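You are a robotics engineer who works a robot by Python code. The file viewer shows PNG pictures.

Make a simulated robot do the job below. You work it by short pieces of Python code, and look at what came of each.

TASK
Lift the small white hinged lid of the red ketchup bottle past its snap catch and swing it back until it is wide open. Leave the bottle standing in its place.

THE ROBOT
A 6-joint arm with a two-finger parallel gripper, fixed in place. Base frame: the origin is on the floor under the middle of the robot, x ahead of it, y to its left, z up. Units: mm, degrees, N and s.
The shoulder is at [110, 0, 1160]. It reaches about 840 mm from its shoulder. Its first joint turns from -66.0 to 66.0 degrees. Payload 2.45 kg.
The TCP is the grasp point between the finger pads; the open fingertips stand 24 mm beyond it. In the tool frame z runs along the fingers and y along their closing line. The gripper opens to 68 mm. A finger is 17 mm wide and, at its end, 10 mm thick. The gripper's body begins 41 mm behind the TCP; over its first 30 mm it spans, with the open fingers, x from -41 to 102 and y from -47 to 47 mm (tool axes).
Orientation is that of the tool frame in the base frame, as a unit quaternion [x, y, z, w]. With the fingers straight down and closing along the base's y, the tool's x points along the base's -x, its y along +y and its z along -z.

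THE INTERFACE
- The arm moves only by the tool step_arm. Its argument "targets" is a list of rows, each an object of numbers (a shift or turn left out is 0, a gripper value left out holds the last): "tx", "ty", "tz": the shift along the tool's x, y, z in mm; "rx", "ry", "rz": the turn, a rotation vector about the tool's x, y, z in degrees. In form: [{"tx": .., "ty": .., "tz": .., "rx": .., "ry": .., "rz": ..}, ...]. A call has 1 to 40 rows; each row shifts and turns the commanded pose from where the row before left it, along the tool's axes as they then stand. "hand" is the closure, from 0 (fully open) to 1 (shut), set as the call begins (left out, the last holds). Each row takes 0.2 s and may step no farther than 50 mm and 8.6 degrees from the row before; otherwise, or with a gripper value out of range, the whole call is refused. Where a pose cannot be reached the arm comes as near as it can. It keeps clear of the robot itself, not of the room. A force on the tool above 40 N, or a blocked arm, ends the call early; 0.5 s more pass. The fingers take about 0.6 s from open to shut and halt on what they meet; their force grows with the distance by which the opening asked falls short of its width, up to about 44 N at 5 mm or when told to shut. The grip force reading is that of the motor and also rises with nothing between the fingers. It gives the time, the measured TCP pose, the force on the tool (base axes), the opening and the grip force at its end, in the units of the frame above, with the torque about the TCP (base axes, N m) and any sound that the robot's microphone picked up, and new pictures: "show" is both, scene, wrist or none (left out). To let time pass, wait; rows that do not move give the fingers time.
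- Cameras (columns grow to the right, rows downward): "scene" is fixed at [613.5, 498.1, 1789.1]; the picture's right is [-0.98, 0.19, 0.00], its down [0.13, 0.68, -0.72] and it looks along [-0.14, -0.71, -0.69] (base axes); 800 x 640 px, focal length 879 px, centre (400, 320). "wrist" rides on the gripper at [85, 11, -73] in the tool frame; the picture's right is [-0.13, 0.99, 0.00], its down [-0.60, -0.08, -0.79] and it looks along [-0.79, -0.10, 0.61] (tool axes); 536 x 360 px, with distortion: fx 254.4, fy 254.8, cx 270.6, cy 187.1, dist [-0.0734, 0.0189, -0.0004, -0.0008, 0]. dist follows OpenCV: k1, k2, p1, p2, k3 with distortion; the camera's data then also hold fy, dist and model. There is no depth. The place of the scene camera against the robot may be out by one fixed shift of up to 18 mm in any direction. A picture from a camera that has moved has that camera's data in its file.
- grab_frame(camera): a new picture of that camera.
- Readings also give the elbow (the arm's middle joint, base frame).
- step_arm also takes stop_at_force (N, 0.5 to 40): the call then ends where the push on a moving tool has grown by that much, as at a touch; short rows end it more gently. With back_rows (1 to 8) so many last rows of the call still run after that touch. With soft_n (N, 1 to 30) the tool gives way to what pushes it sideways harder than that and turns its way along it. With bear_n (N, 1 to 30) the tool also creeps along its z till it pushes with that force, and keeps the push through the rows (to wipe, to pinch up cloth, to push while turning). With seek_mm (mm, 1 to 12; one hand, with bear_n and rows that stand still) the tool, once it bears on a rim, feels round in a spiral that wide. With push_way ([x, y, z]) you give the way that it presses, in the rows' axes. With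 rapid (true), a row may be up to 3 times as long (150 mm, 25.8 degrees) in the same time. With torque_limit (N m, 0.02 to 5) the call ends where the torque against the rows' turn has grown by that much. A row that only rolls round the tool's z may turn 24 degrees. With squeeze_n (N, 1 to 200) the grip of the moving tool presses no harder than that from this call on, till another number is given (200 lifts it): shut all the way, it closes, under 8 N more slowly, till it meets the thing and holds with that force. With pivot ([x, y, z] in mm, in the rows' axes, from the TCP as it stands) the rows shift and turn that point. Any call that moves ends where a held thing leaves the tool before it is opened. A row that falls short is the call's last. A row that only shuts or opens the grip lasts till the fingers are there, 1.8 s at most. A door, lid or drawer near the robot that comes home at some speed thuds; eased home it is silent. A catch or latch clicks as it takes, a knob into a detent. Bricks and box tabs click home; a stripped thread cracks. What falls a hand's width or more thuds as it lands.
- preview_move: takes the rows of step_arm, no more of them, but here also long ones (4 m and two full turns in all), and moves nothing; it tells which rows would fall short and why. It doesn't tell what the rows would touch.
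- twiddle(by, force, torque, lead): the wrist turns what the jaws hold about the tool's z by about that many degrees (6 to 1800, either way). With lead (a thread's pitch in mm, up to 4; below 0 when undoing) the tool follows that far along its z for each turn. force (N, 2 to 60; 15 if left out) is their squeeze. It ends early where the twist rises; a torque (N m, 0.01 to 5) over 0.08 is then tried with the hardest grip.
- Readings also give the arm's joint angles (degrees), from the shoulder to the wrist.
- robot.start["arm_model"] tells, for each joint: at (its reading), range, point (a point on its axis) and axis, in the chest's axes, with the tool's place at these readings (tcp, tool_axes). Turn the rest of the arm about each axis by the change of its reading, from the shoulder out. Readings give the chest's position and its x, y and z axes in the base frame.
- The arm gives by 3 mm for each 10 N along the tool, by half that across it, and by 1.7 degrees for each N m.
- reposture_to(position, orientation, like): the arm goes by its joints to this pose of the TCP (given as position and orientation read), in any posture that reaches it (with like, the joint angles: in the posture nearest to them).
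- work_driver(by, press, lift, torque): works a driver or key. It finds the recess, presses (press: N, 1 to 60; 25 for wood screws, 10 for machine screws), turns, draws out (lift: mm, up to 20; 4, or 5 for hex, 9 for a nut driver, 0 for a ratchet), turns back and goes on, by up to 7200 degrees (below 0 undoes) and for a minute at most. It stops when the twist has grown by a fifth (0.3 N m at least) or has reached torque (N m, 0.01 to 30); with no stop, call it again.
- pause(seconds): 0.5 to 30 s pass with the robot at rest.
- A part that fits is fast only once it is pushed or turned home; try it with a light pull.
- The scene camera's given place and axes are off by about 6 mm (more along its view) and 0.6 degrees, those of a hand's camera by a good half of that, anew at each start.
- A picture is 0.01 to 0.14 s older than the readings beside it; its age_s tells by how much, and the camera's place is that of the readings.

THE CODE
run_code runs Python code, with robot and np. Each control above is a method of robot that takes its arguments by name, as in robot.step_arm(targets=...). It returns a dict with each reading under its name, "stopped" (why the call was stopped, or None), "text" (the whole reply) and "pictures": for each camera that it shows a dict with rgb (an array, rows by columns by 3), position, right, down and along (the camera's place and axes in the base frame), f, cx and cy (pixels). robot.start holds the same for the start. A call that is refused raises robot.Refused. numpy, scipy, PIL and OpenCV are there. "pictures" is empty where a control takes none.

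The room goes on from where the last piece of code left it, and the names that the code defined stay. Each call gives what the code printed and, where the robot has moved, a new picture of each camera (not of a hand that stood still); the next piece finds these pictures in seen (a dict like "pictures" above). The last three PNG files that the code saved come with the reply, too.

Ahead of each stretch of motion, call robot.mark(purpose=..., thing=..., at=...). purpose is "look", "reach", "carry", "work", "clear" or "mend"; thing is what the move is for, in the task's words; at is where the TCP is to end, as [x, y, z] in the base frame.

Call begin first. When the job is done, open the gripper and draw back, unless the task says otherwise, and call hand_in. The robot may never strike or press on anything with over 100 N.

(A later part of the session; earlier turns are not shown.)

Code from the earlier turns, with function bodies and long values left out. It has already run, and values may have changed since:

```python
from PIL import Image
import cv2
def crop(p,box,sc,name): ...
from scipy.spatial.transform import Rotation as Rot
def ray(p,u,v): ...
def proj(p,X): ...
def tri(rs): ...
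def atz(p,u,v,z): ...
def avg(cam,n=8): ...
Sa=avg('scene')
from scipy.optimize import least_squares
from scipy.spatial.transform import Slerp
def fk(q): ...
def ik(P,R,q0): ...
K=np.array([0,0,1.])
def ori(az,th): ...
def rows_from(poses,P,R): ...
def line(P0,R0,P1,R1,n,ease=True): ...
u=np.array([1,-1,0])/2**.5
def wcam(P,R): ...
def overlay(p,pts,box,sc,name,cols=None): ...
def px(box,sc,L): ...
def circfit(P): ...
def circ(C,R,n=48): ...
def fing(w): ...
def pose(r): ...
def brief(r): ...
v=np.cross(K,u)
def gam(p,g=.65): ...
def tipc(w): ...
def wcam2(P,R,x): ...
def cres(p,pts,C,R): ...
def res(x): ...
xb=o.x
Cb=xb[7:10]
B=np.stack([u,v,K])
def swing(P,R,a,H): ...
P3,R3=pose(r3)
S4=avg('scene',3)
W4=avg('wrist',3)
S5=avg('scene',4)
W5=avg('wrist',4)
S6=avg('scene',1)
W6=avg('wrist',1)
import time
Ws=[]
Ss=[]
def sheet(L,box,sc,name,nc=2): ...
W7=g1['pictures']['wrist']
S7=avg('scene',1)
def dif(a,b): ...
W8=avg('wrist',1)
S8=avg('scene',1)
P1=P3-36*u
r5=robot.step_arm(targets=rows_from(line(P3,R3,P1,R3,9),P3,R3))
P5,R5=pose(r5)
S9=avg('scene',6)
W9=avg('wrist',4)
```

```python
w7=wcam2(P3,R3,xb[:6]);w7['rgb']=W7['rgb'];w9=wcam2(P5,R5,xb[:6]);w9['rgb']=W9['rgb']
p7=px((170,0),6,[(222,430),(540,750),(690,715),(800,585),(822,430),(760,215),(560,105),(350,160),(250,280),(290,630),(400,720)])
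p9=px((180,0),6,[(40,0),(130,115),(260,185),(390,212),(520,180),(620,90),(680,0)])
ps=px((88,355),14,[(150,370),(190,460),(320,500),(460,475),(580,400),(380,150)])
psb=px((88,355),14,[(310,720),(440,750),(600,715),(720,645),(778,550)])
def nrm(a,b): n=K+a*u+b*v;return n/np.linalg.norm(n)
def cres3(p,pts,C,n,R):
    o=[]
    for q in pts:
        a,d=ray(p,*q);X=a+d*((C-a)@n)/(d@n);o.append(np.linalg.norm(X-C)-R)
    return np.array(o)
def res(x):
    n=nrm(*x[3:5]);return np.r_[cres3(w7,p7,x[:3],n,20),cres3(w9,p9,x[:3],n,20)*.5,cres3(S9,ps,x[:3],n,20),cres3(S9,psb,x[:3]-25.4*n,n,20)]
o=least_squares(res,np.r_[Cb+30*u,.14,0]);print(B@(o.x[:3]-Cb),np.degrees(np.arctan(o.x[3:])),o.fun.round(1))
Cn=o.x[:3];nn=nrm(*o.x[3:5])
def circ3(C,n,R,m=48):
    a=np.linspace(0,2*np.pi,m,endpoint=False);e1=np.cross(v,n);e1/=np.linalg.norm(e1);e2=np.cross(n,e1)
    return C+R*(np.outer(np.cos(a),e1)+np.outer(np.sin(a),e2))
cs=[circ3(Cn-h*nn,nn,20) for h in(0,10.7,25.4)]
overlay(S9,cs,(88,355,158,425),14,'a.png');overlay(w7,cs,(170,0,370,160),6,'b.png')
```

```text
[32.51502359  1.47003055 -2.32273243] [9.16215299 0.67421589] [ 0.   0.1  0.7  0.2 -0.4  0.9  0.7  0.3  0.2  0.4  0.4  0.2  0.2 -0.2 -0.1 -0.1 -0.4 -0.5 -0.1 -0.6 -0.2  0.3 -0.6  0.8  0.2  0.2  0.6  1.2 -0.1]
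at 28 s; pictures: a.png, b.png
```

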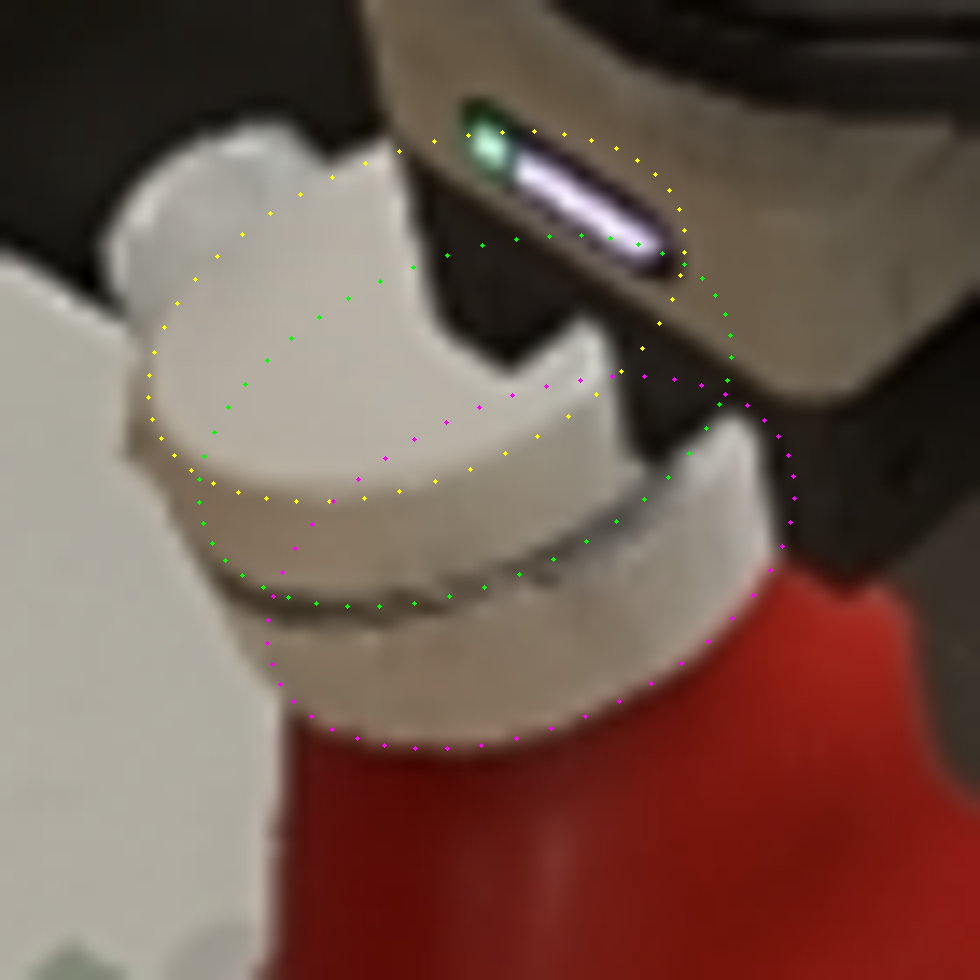

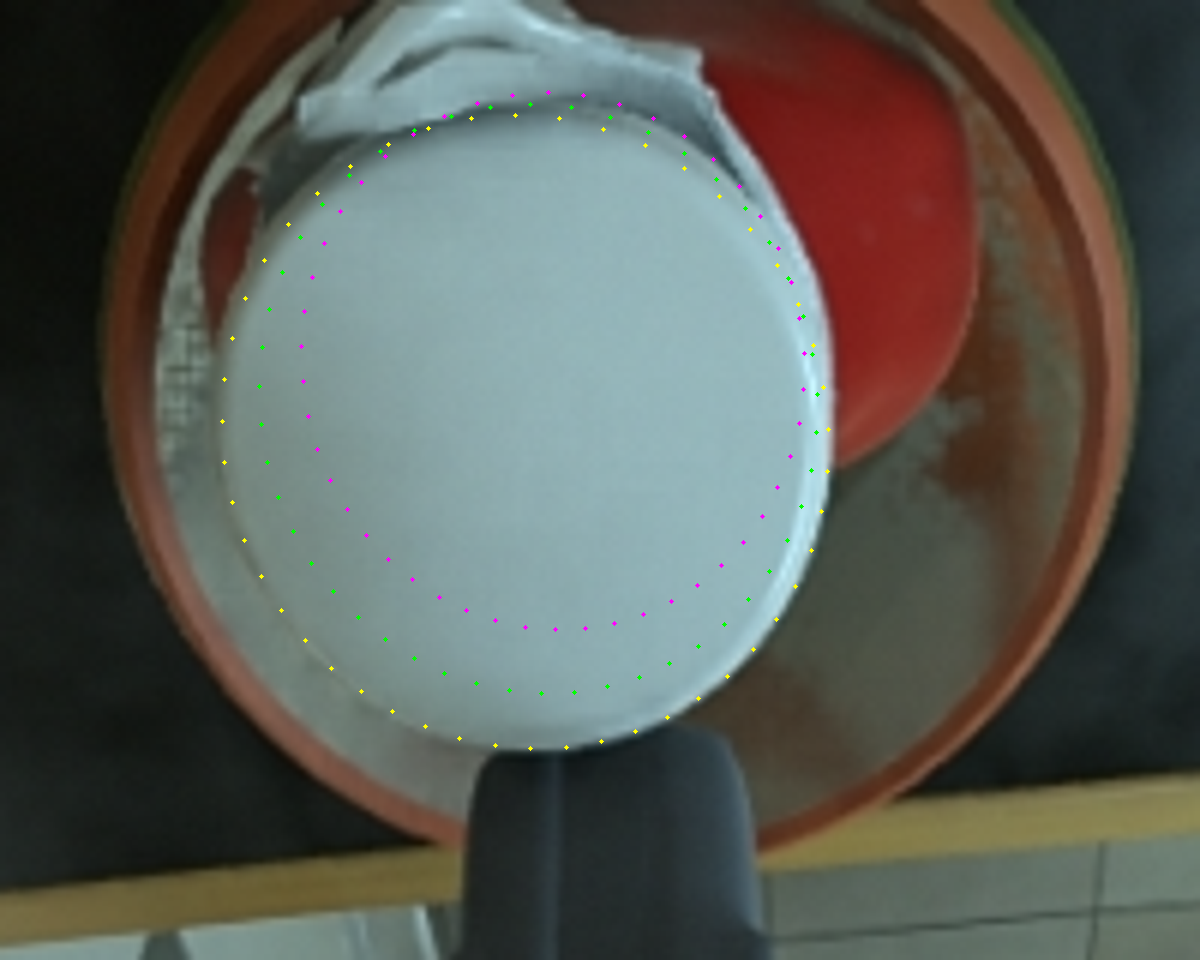

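```python
R1=ori(-45,10);P1=Cn-22*nn-24*R1[:,2]
print(ik(P1,R1,r5['joint angles']))
rows=rows_from(line(P5,R5,P1,R1,10),P5,R5)
pv=robot.preview_move(targets=rows)['text'];print(pv)
if 'every row' in pv:
    robot.mark(purpose='mend',thing='red ketchup bottle',at=[float(x) for x in P1.round()])
    r6=robot.step_arm(targets=rows,hand=0.08)
    brief(r6);P6,R6=pose(r6)
    W10=avg('wrist',4);S10=avg('scene',4)
    crop(gam(W10,.8),(180,60,370,230),6,'a.png')
    crop(gam(S10,.8),(60,340,200,480),7,'b.png')
```

```text
(array([  12.29869173,   61.20909261,    0.        ,   31.68106562,   -5.49122633,   78.71093953, -146.61608943]), np.float64(5.642537834563707e-13))
every row is in reach
{'stopped': None, 'clock': 30.5, 'position': [753.4, -159.3, 1125.5], 'orientation': [0.921, -0.381, 0.081, 0.035], 'contact_force': [0.2, 0.5, -0.8], 'torque': [0.02, 0.0, 0.02], 'width': 61.5, 'gripper_force': 0.0, 'joint angles': [12.3, 61.7, 0.0, 30.6, -5.6, 79.4, -146.8], "joints allow a turn about the tool's z of": [320.0, -20.0]}
at 31 s; pictures: scene, wrist, a.png, b.png
```

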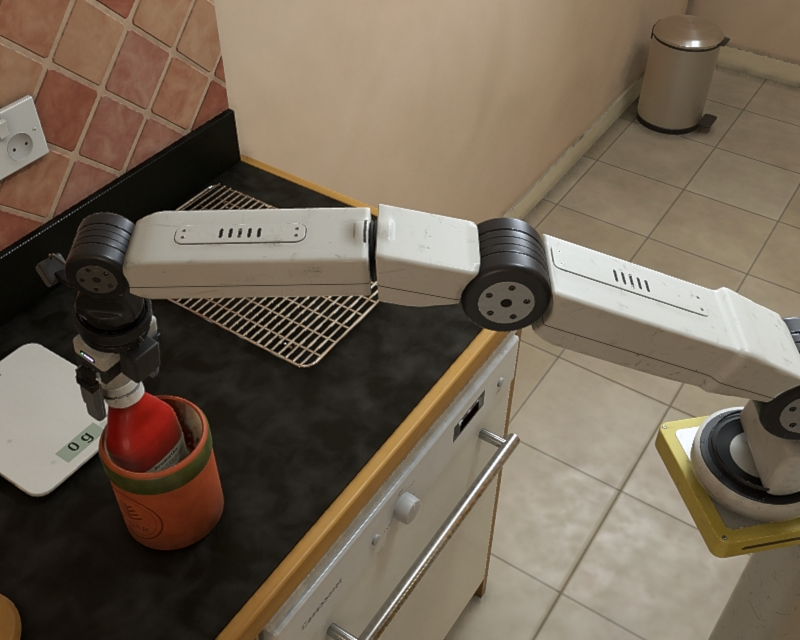

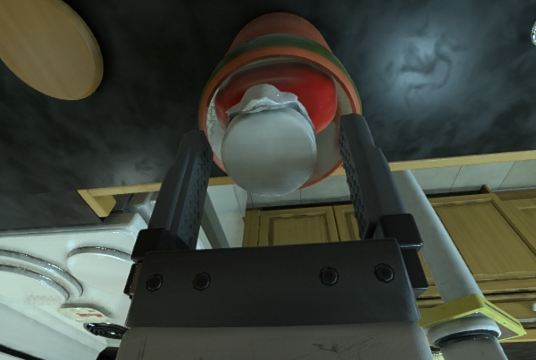

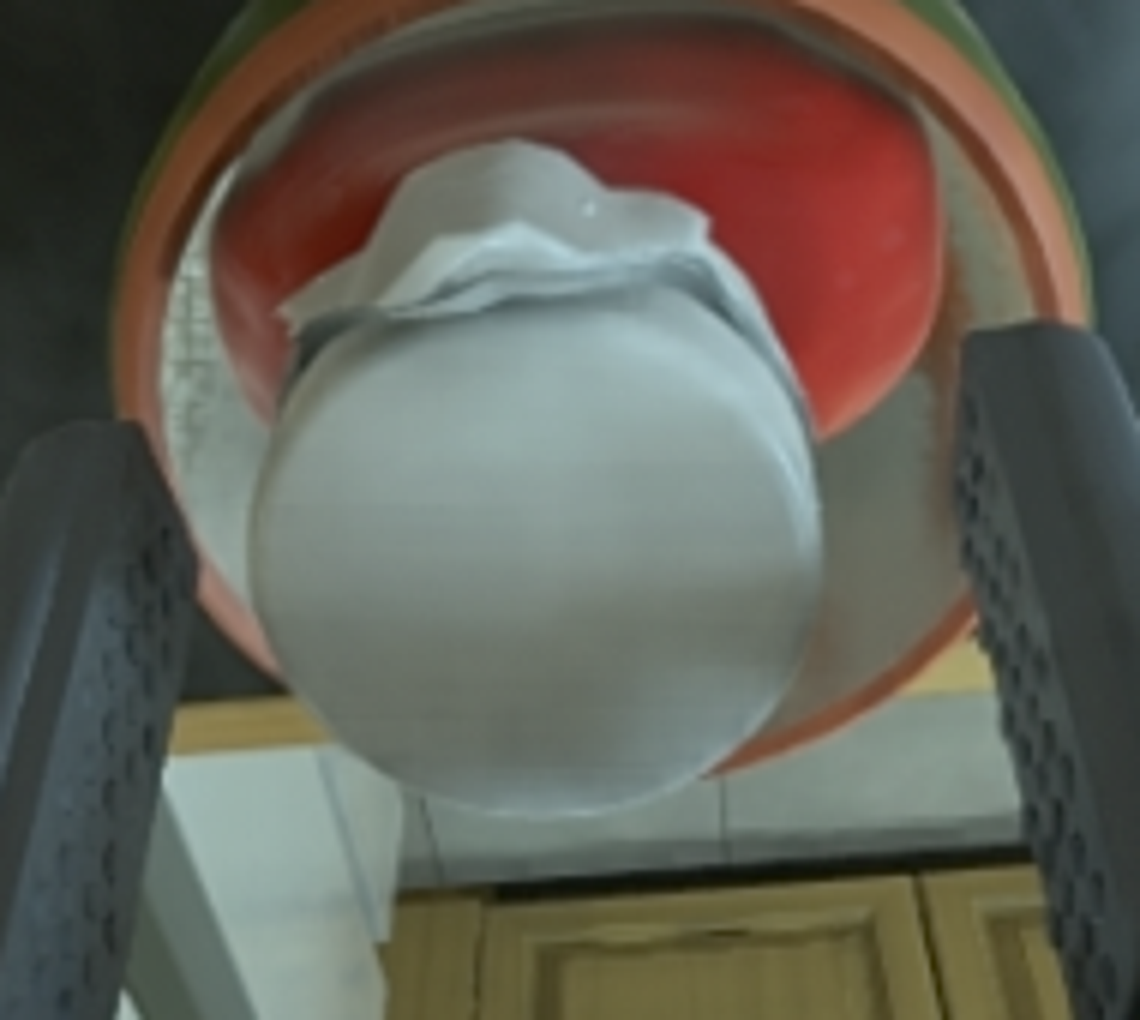

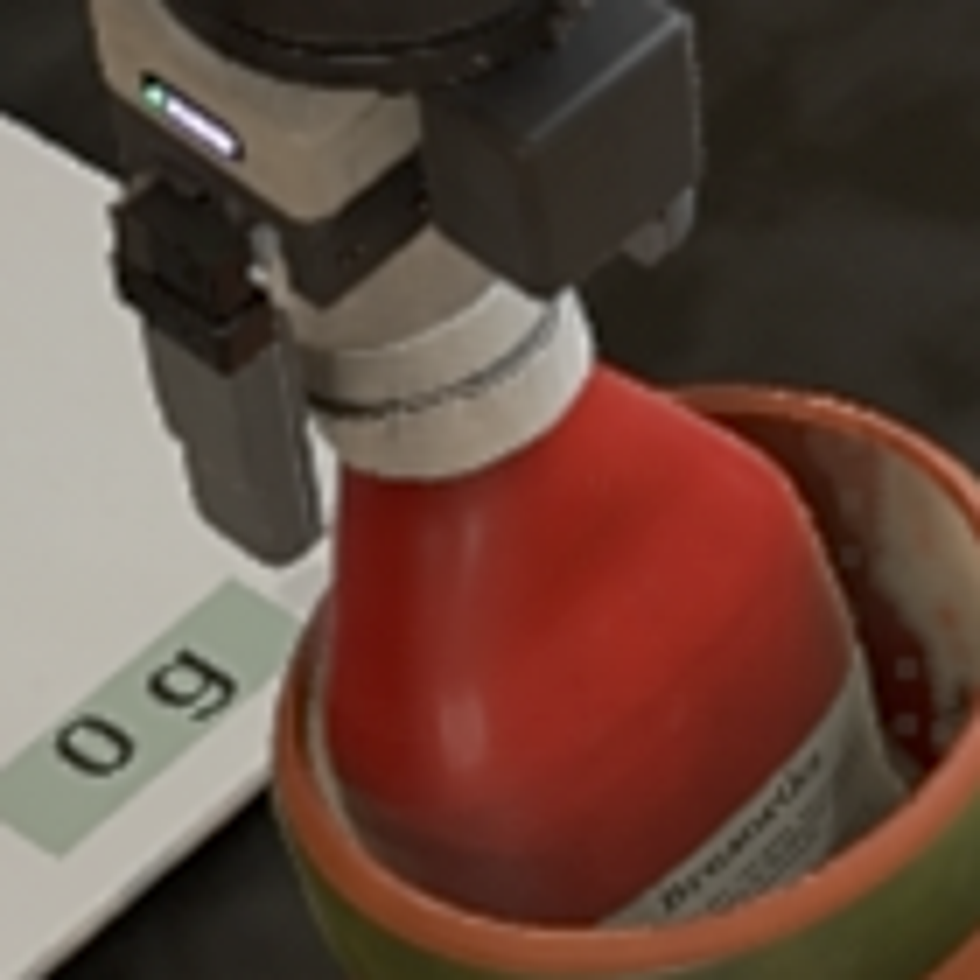

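```python
W10=avg('wrist',12)
g=W10['rgb'][75:140,215:325].astype(float)
Image.fromarray(np.clip((g-20)*1.7,0,255).astype(np.uint8)).resize((1320,780),Image.LANCZOS).save('a.png')
w10=wcam2(P6,R6,xb[:6]);w10['rgb']=W10['rgb']
overlay(gam(w10,.8),cs,(180,60,370,230),6,'b.png')
p10=px((180,60),6,[(250,560),(822,530),(540,818),(300,705),(400,783),(700,775),(790,670),(280,430),(770,390),(570,305),(380,335)])
def res(x):
    n=nrm(*x[3:5]);return np.r_[cres3(w10,p10,x[:3],n,20)*2,cres3(S9,ps,x[:3],n,20),cres3(S9,psb,x[:3]-25.4*n,n,20)]
o=least_squares(res,np.r_[Cn,.14,0]);print(B@(o.x[:3]-Cb),np.degrees(np.arctan(o.x[3:])),o.fun.round(1))
Cn2=o.x[:3]
for h in (0,10,20): print(h,R6.T@(Cn2-h*nn-P6))
```

```text
[32.47528293  1.23560013 -2.21933653] [1.00983881e+01 4.43790009e-03] [ 0.7  1.2  0.6  1.2  0.5  0.8 -0.   1.   2.7 -0.1  0.7  0.1 -0.3  0.5  1.  -0.1  1.2  0.4  0.4  0.8  1.2 -0.3]
0 [ 6.02165002 -0.8058867   3.457133  ]
10 [ 2.7199889  -0.71787499 12.89595113]
20 [-0.58167222 -0.62986329 22.33476927]
at 31 s; pictures: a.png, b.png
```

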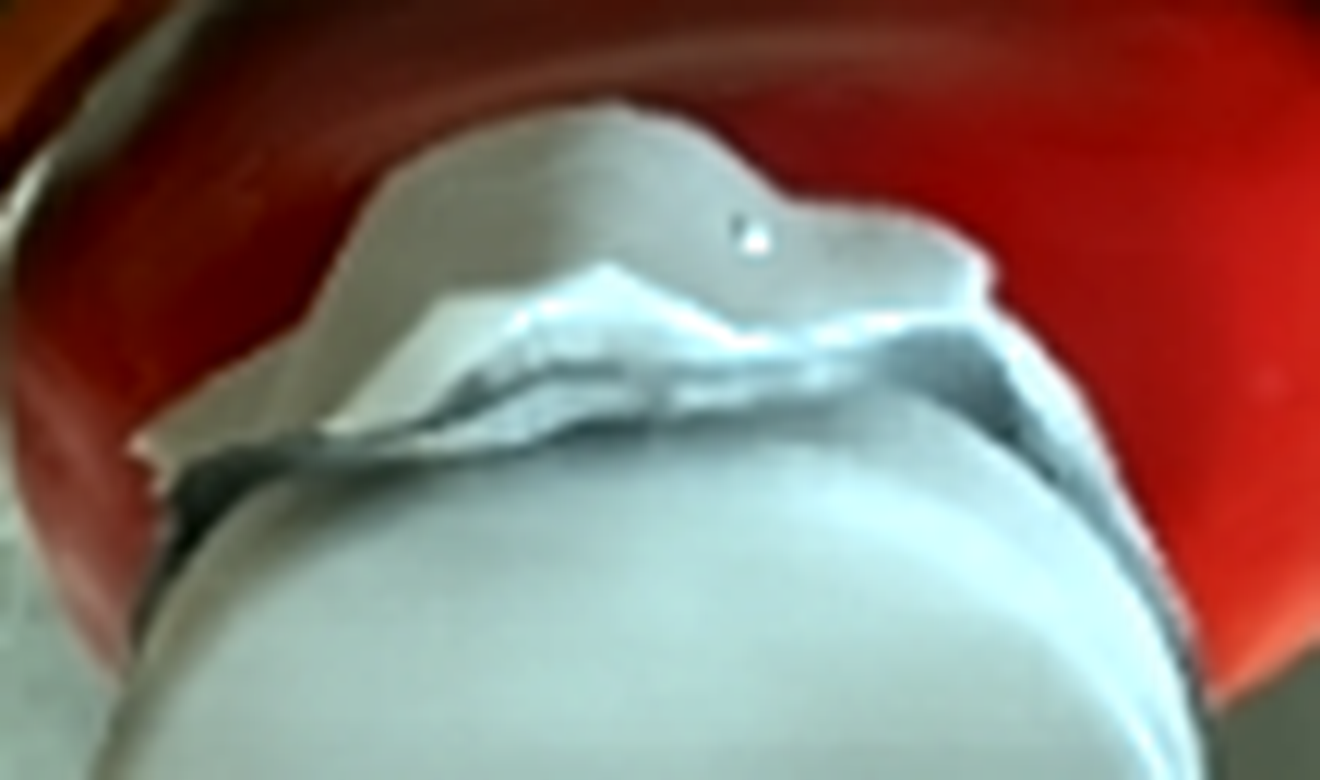

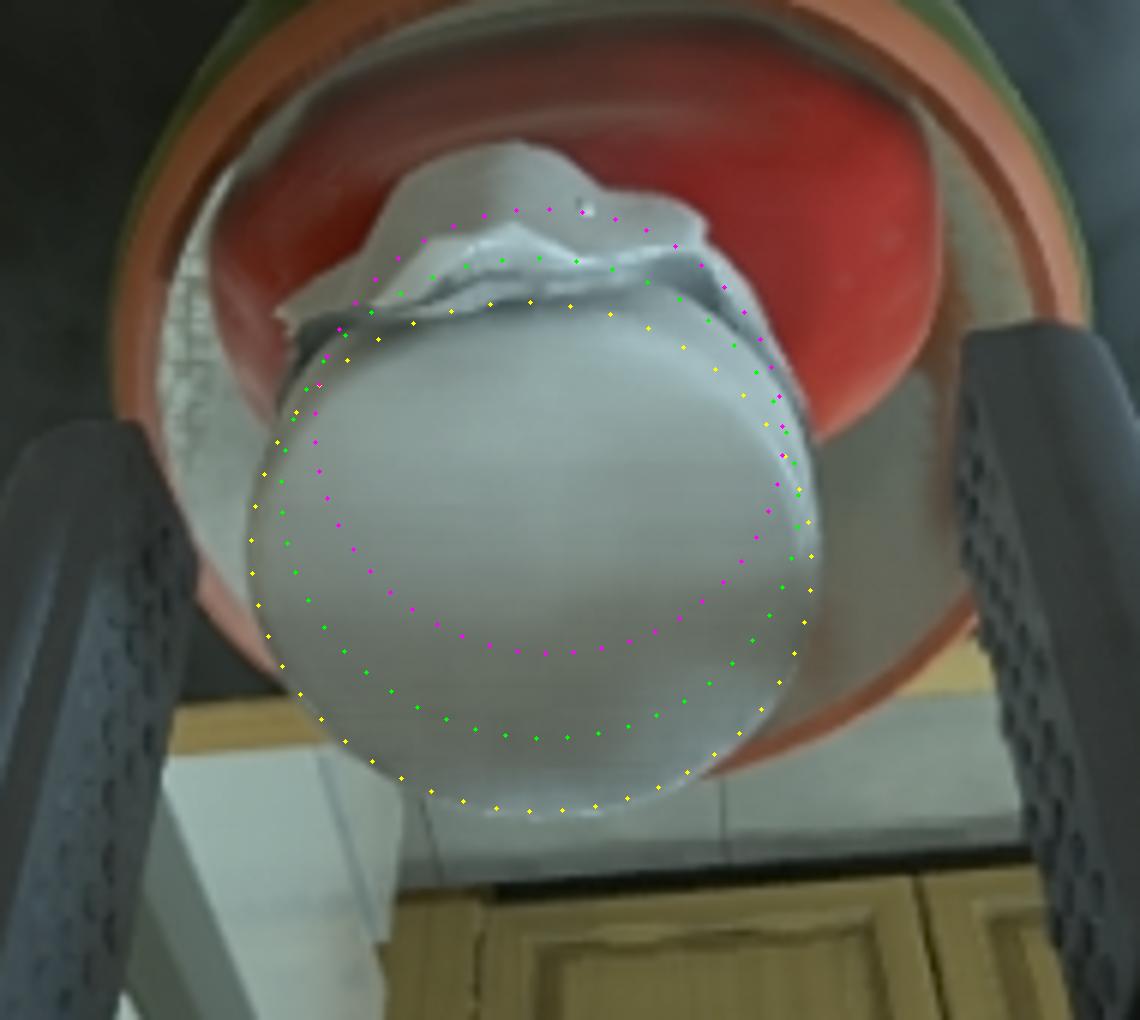

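```python
piv=Cb-203*K
Pg=P6+R6@np.array([2.5,-.6,0])
Pe,_=swing(Pg,R6,9.2,piv)
robot.mark(purpose='mend',thing='red ketchup bottle',at=[float(x) for x in Pe.round()])
r7=robot.step_arm(targets=[{'tx':2.5,'ty':-.6},{},{}],hand=1,squeeze_n=8)
brief(r7);P7,R7=pose(r7)
if 36<r7['width']<46 and r7['stopped'] is None:
    path=[swing(P7,R7,9.2*t,piv) for t in (.06,.17,.32,.5,.68,.83,.94,1)]
    path=[(p-1.3*v*(i+1)/8,r) for i,(p,r) in enumerate(path)]
    r8=robot.step_arm(targets=rows_from(path,P7,R7));brief(r8);P8,R8=pose(r8)
W11=avg('wrist',1);S11=avg('scene',1)
crop(gam(W11,.8),(180,60,370,230),6,'a.png')
crop(gam(S11,.8),(80,340,220,480),7,'b.png')
```

```text
{'stopped': None, 'clock': 31.9, 'position': [754.5, -158.8, 1126.0], 'orientation': [0.921, -0.381, 0.081, 0.035], 'contact_force': [-0.2, -1.2, 0.3], 'mean force': [0.12, -0.15, -0.09], 'torque': [0.01, 0.02, 0.02], 'width': 48.8, 'gripper_force': 0.1, 'joint angles': [12.4, 62.9, 0.0, 28.3, -5.6, 80.5, -147.0], "joints allow a turn about the tool's z of": [320.0, -20.0]}
at 32 s; pictures: scene, wrist, a.png, b.png
```

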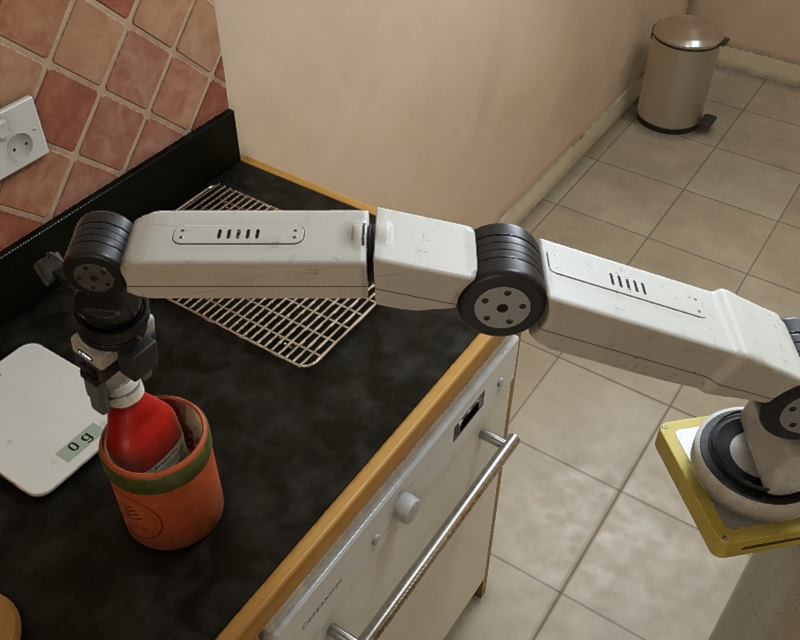

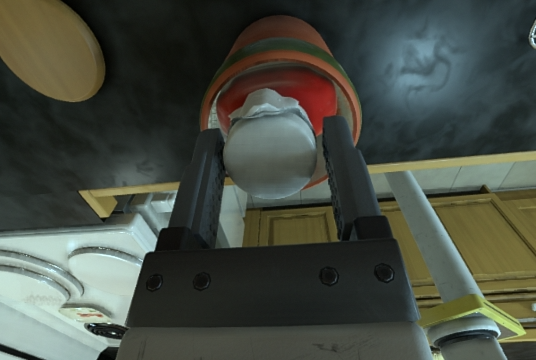

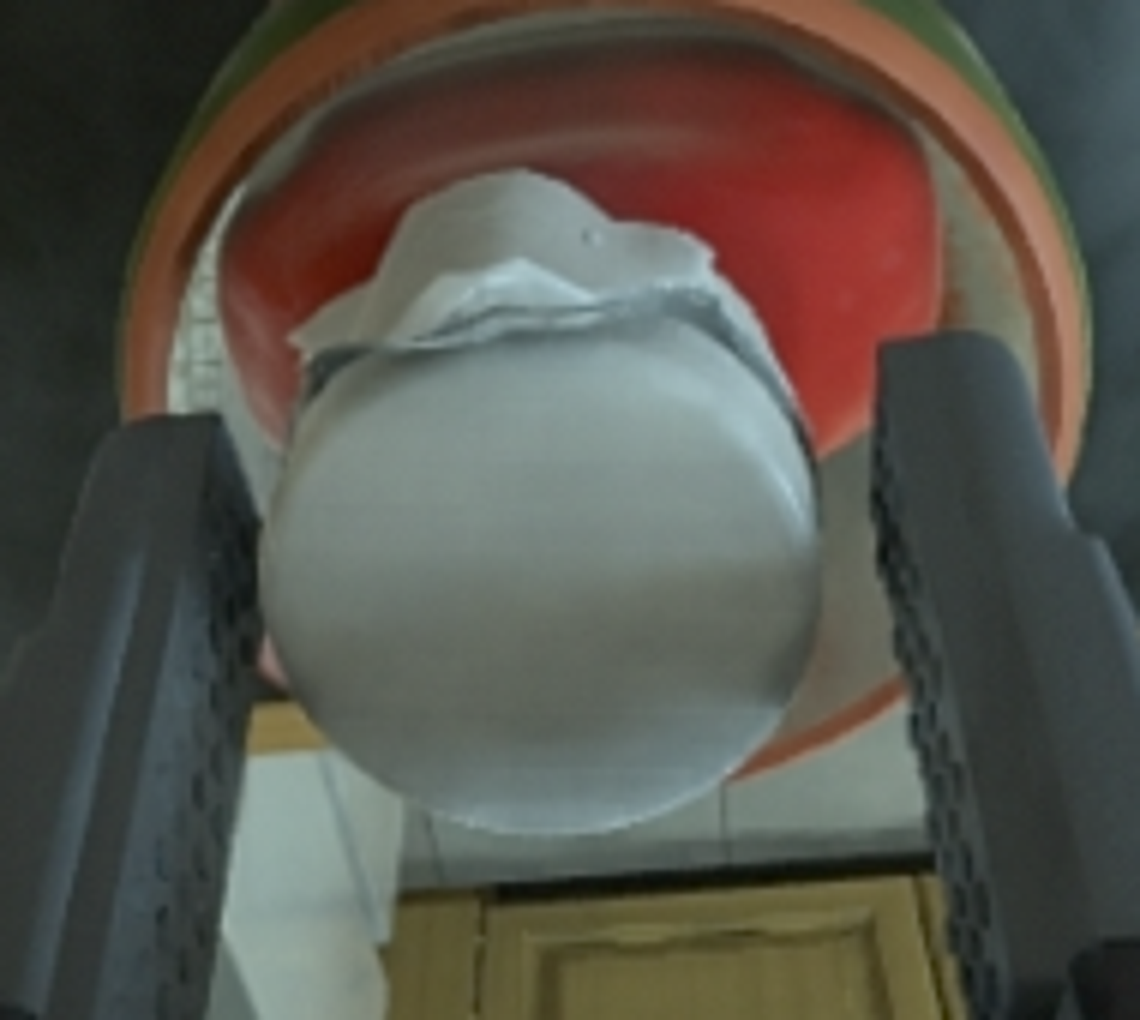

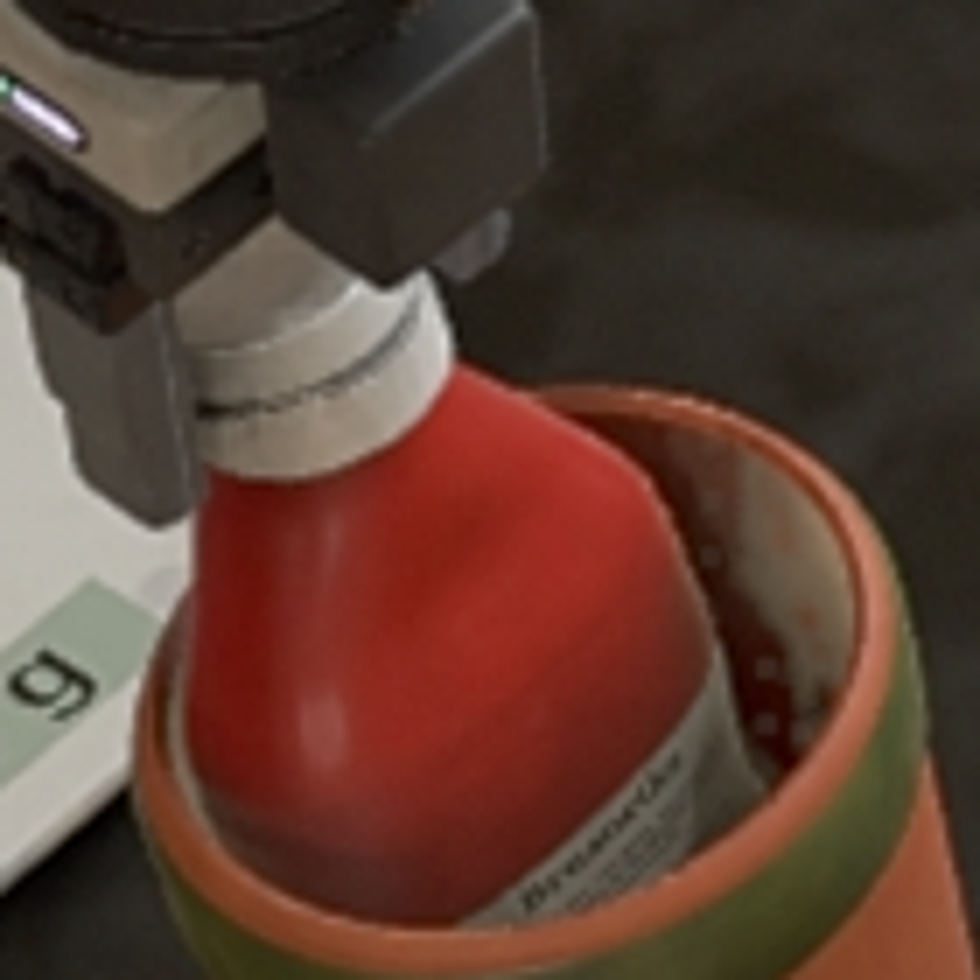

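```python
r7=robot.step_arm(targets=[{},{},{}],hand=1,squeeze_n=8)
brief(r7);P7,R7=pose(r7)
if 36<r7['width']<46 and r7['stopped'] is None and r7['gripper_force']>4:
    path=[swing(P7,R7,9.2*t,piv) for t in (.06,.17,.32,.5,.68,.83,.94,1)]
    path=[(p-1.3*v*(i+1)/8,r) for i,(p,r) in enumerate(path)]
    r8=robot.step_arm(targets=rows_from(path,P7,R7));brief(r8);P8,R8=pose(r8)
W11=avg('wrist',1);S11=avg('scene',1)
crop(gam(W11,.8),(180,60,370,230),6,'a.png')
crop(gam(S11,.8),(80,340,220,480),7,'b.png')
```

```text
{'stopped': None, 'clock': 36.0, 'position': [755.1, -158.3, 1128.7], 'orientation': [0.921, -0.38, 0.081, 0.034], 'contact_force': [0.5, 0.0, 3.5], 'mean force': [-0.69, 0.38, 3.22], 'torque': [-0.02, 0.02, 0.03], 'width': 39.6, 'gripper_force': 7.6, 'joint angles': [12.4, 62.6, 0.0, 28.6, -5.5, 80.3, -146.9], "joints allow a turn about the tool's z of": [320.0, -20.0]}
{'stopped': None, 'clock': 38.1, 'position': [731.4, -136.8, 1126.3], 'orientation': [0.911, -0.376, 0.157, 0.065], 'contact_force': [0.4, -0.5, -1.0], 'torque': [0.0, 0.01, 0.03], 'width': 20.9, 'gripper_force': 0.7, 'joint angles': [9.3, 46.3, 0.0, 59.4, -13.1, 58.9, -139.2], "joints allow a turn about the tool's z of": [310.0, -30.0]}
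at 38 s; pictures: scene, wrist, a.png, b.png
```

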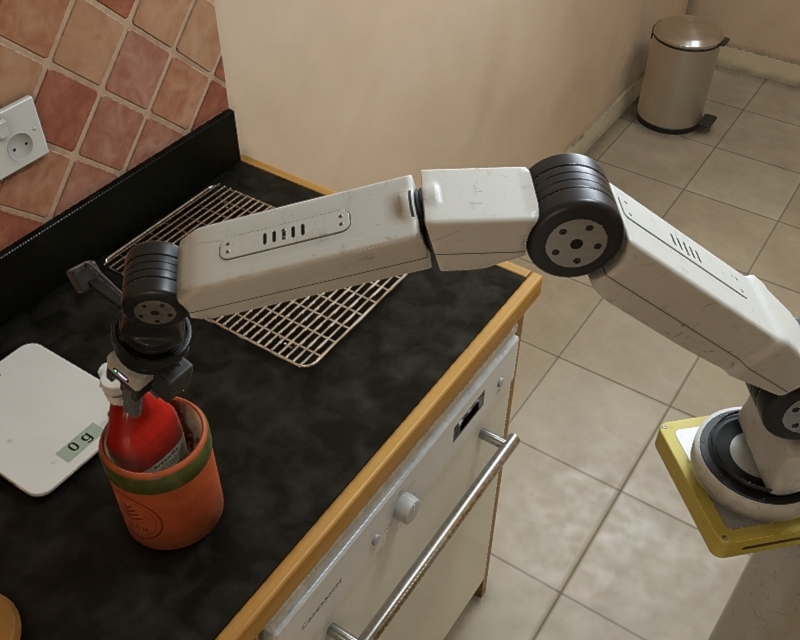

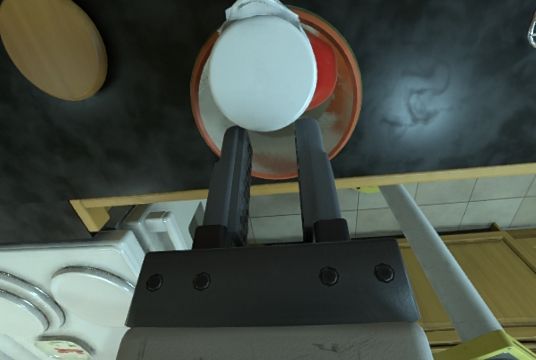

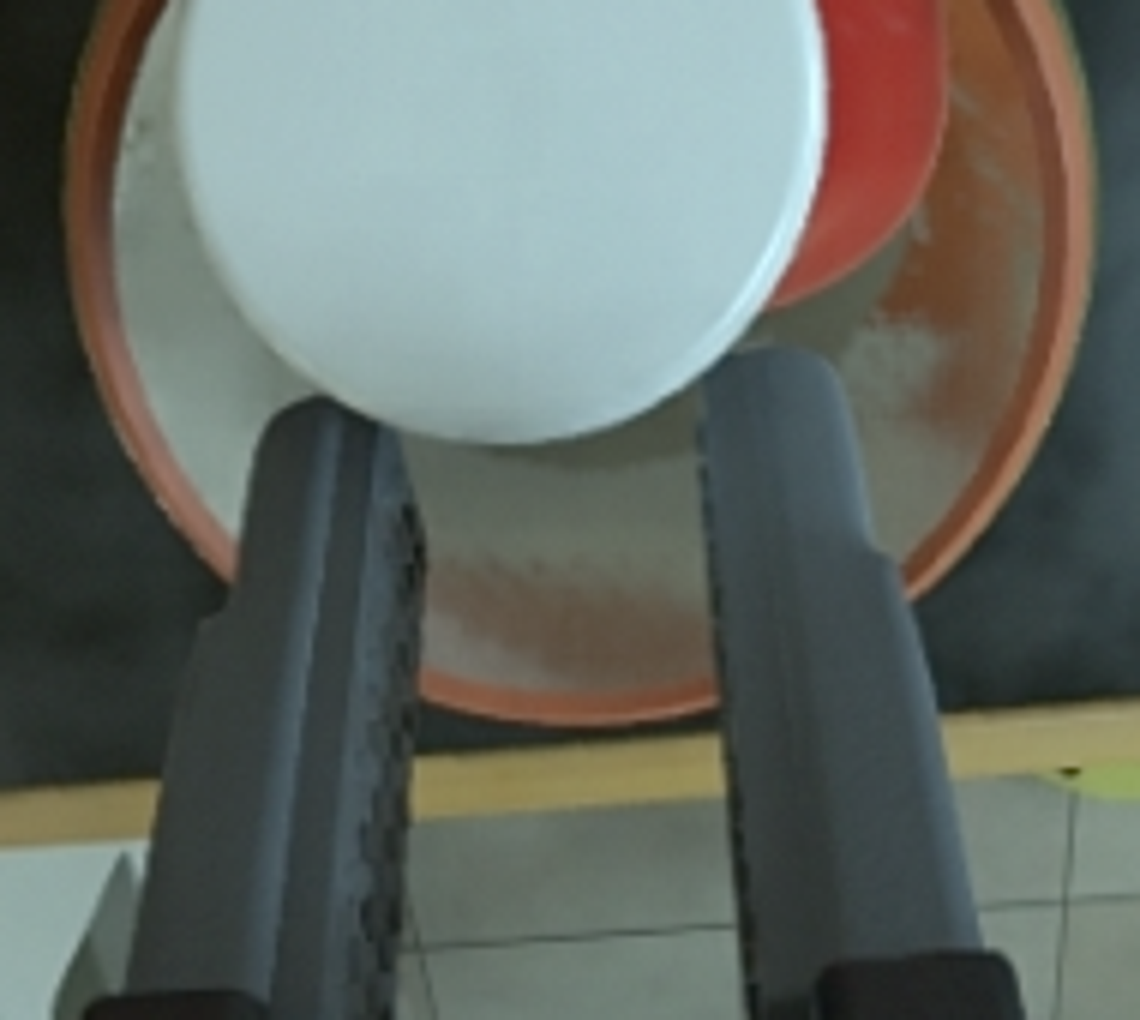

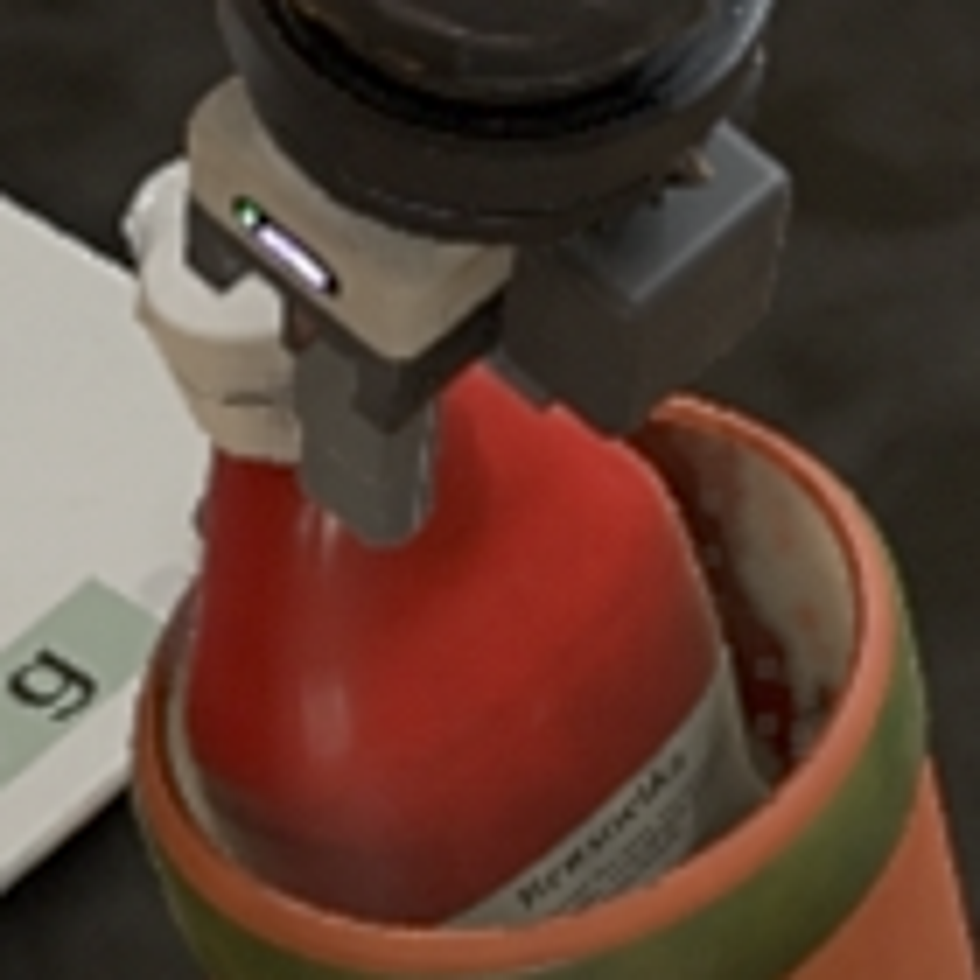

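```python
def ori2(th,roll=0,az=45):
    R=ori(az,th)@np.diag([-1,-1,1.])
    return Rot.from_rotvec(-v*np.radians(roll)).as_matrix()@R
def boxpts(x,y,z,st=4):
    g=[np.linspace(a,b,max(2,int((b-a)/st)+1)) for a,b in(x,y,z)]
    return np.stack(np.meshgrid(*g),-1).reshape(-1,3)
def gpts(w):
    w=w+3.8
    return np.r_[boxpts((-8.5,8.5),(w/2,w/2+12),(-41,24)),boxpts((-8.5,8.5),(-w/2-12,-w/2),(-41,24))]
bodyp=np.r_[boxpts((-41,102),(-47,47),(-71,-41),8),boxpts((-75,120),(-50,50),(-130,-71),10)]
def clear(X,C,n,ext=10):
    d=X-C;h=d@n;rad=d-np.outer(h,n);ru=rad@u;rv=rad@v
    rr=np.hypot(np.where(ru>0,np.maximum(ru-ext,0),ru),rv)-21.5
    cap=np.hypot(np.maximum(rr,0),np.maximum(np.maximum(h-1,-26-h),0))
    t=np.clip((-h-25)/45,0,1);a=19+9*t;b=19+23*t
    bot=np.where(h<-25,(np.hypot(ru/a,rv/b)-1)*a,99)
    e=X-Cb;pot=np.hypot(np.maximum(np.hypot(e[:,0],e[:,1])-60,0),np.maximum(e[:,2]+78,0))
    return min(cap.min(),bot.min()),pot.min()
def bez(pts,t):
    pts=[np.array(p) for p in pts]
    while len(pts)>1: pts=[a+(b-a)*t for a,b in zip(pts,pts[1:])]
    return pts[0]
def L(a,b,c): return Cb+a*u+b*v+c*K
def tippath(P0,R0,ctrl,R1,n):
    sl=Slerp([0,1],Rot.from_matrix([R0,R1]));w=np.ones(n);w[0]=w[-1]=.45;w[1]=w[-2]=.8
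    out=[]
    for t in np.clip(np.cumsum(w)/w.sum(),0,1):
        R=sl(t).as_matrix();out.append((bez([P0+24*R0[:,2]]+ctrl,t)-24*R[:,2],R))
    return out
R1=ori2(62,-5)
print(np.degrees(Rot.from_matrix(R8.T@R1).magnitude()))
tipA=L(34,5,-16)-45*R1[:,2]
path=tippath(P8,R8,[L(-25,-5,35),L(15,-40,35),tipA],R1,15)
q=r8['joint angles']
for p,r in path:
    q,e=ik(p,r,q)
    print((B@(p+24*r[:,2]-Cb)).round(),q.round(),round(e,2),np.round(clear(p+gpts(0)@r.T,Cn,nn)),np.round(clear(p+gpts(68)@r.T,Cn,nn)),np.round(clear(p+bodyp@r.T,Cn,nn)))
for th in(62,70,75,80):
  for uu in(34,0,-50):
    r=ori2(th);p=L(uu,10,-16)-24*r[:,2];q,e=ik(p,r,q);print(th,uu,q.round(),round(e,2),np.round(clear(p+bodyp@r.T,Cb,K)))
```

```text
118.13924434909833
[ -0.   0. -16.] [  10.   46.    0.   58.  -10.   61. -138.] 0.0 [ 0. 59.] [19. 58.] [ 51. 111.]
[-3. -2. -7.] [  11.   46.    0.   56.   -5.   64. -137.] 0.0 [ 5. 67.] [17. 64.] [ 59. 122.]
[-6. -4.  2.] [  13.   47.    0.   53.    1.   69. -134.] 0.0 [ 7. 77.] [15. 72.] [ 68. 133.]
[-7. -7. 10.] [  15.   47.    0.   51.    7.   72. -131.] 0.0 [12. 85.] [18. 78.] [ 74. 142.]
[ -6. -11.  16.] [  17.   48.    0.   49.   12.   75. -128.] 0.0 [17. 90.] [22. 82.] [ 79. 144.]
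[ -4. -15.  20.] [  19.   49.    0.   47.   18.   77. -124.] 0.0 [20. 93.] [27. 84.] [ 82. 143.]
[ -1. -19.  23.] [  21.   50.    0.   47.   24.   79. -120.] 0.0 [23. 95.] [30. 86.] [ 84. 141.]
[  3. -23.  25.] [  24.   51.    0.   46.   30.   79. -117.] 0.0 [24. 96.] [32. 87.] [ 86. 136.]
[  8. -27.  25.] [  26.   51.    0.   47.   35.   80. -113.] 0.0 [24. 95.] [31. 87.] [ 87. 131.]
[ 13. -30.  24.] [  27.   52.    0.   48.   41.   79. -110.] 0.0 [24. 94.] [29. 87.] [ 87. 124.]
[ 19. -33.  21.] [  29.   52.    0.   50.   47.   78. -107.] 0.0 [23. 91.] [26. 86.] [ 87. 117.]
[ 24. -34.  17.] [  30.   53.    0.   52.   53.   76. -105.] 0.0 [22. 88.] [24. 85.] [ 86. 108.]
[ 30. -35.  13.] [  32.   53.    0.   55.   59.   74. -102.] 0.0 [20. 83.] [25. 83.] [85. 98.]
[ 34. -35.   8.] [  32.   53.    0.   58.   64.   73. -101.] 0.0 [18. 78.] [25. 79.] [83. 89.]
[ 36. -35.   5.] [  32.   53.    0.   59.   67.   71. -100.] 0.0 [16. 74.] [26. 75.] [79. 83.]
62 34 [  28.   55.    0.   59.   69.   65. -105.] 0.0 [29. 32.]
62 0 [  27.   48.    0.   71.   72.   62. -111.] 0.0 [29. 32.]
62 -50 [  25.   40.    0.   86.   76.   59. -117.] 0.0 [29. 32.]
70 34 [  29.   57.    0.   61.   78.   67. -112.] 0.0 [26. 21.]
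70 0 [  28.   50.    0.   73.   81.   66. -118.] 0.0 [26. 21.]
70 -50 [  27.   42.    0.   87.   85.   63. -125.] 0.0 [26. 21.]
75 34 [  30.   58.    0.   62.   84.   69. -116.] 0.0 [21. 14.]
75 0 [  29.   52.    0.   73.   87.   68. -122.] 0.0 [21. 14.]
75 -50 [  27.   44.    0.   88.   90.   67. -129.] 0.0 [21. 14.]
80 34 [  30.   59.    0.   62.   89.   72. -120.] 0.0 [16.  7.]
80 0 [  29.   53.    0.   74.   91.   71. -126.] 0.0 [16.  7.]
80 -50 [  28.   46.    0.   88.   95.   71. -133.] 0.0 [16.  7.]
at 38 s; pictures: none, as the robot has not moved
```

```python
robot.mark(purpose='mend',thing='red ketchup bottle',at=[float(x) for x in path[-1][0].round()])
r9=robot.step_arm(targets=rows_from(path,P8,R8),hand=0,squeeze_n=200)
brief(r9);P9,R9=pose(r9)
W12=avg('wrist',6);S12=avg('scene',4)
w12=wcam2(P9,R9,xb[:6]);w12['rgb']=W12['rgb']
overlay(gam(w12,.8),cs,(180,20,370,190),6,'a.png')
crop(gam(S12,.8),(80,340,220,480),7,'b.png')
```

```text
Traceback (most recent call last):
  File "code27", line 3, in <module>
    r9=robot.step_arm(targets=rows_from(path,P8,R8),hand=0,squeeze_n=200)
Refused: row 3 steps farther than a row can; nothing moved
at 38 s; pictures: scene, wrist
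```

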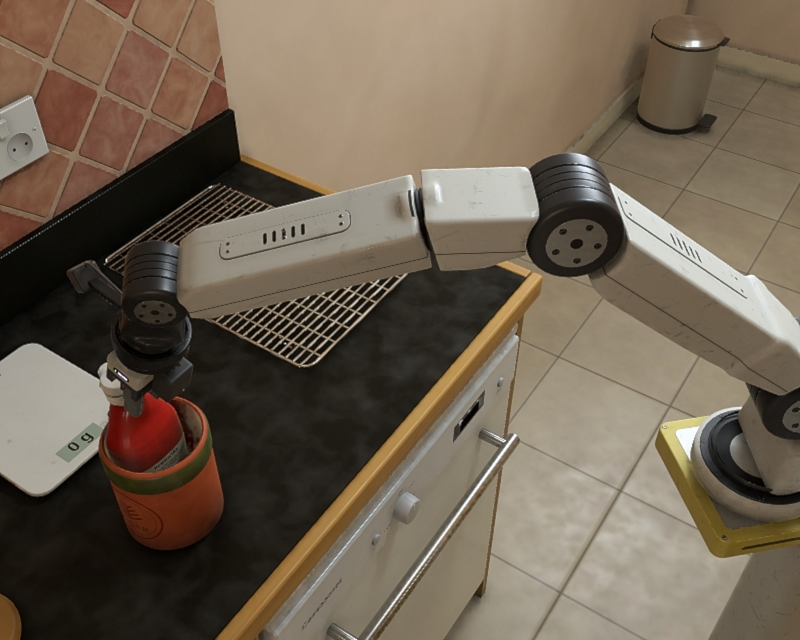

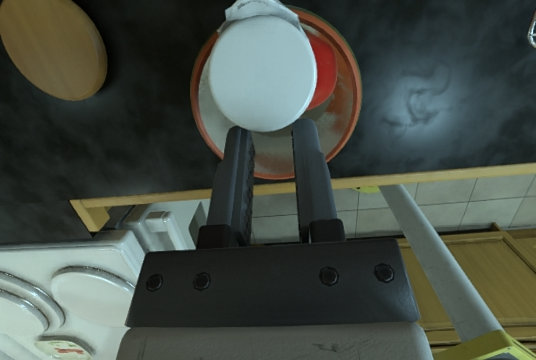

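```python
path=tippath(P8,R8,[L(-25,-5,35),L(15,-40,35),tipA],R1,16)
robot.mark(purpose='mend',thing='red ketchup bottle',at=[float(x) for x in path[-1][0].round()])
r9=robot.step_arm(targets=rows_from(path,P8,R8),hand=0,squeeze_n=200)
brief(r9);P9,R9=pose(r9)
W12=avg('wrist',6);S12=avg('scene',4)
w12=wcam2(P9,R9,xb[:6]);w12['rgb']=W12['rgb']
overlay(gam(w12,.8),cs,(180,20,370,190),6,'a.png')
crop(gam(S12,.8),(80,340,220,480),7,'b.png')
```

```text
{'stopped': None, 'clock': 42.0, 'position': [720.3, -208.0, 1142.8], 'orientation': [-0.302, 0.802, 0.232, 0.46], 'contact_force': [-0.5, -0.4, 0.0], 'torque': [0.0, -0.01, 0.01], 'width': 68.0, 'gripper_force': 0.0, 'joint angles': [32.6, 52.9, 0.0, 59.3, 66.6, 71.4, -99.7], "joints allow a turn about the tool's z of": [270.0, -70.0]}
at 42 s; pictures: scene, wrist, a.png, b.png
```

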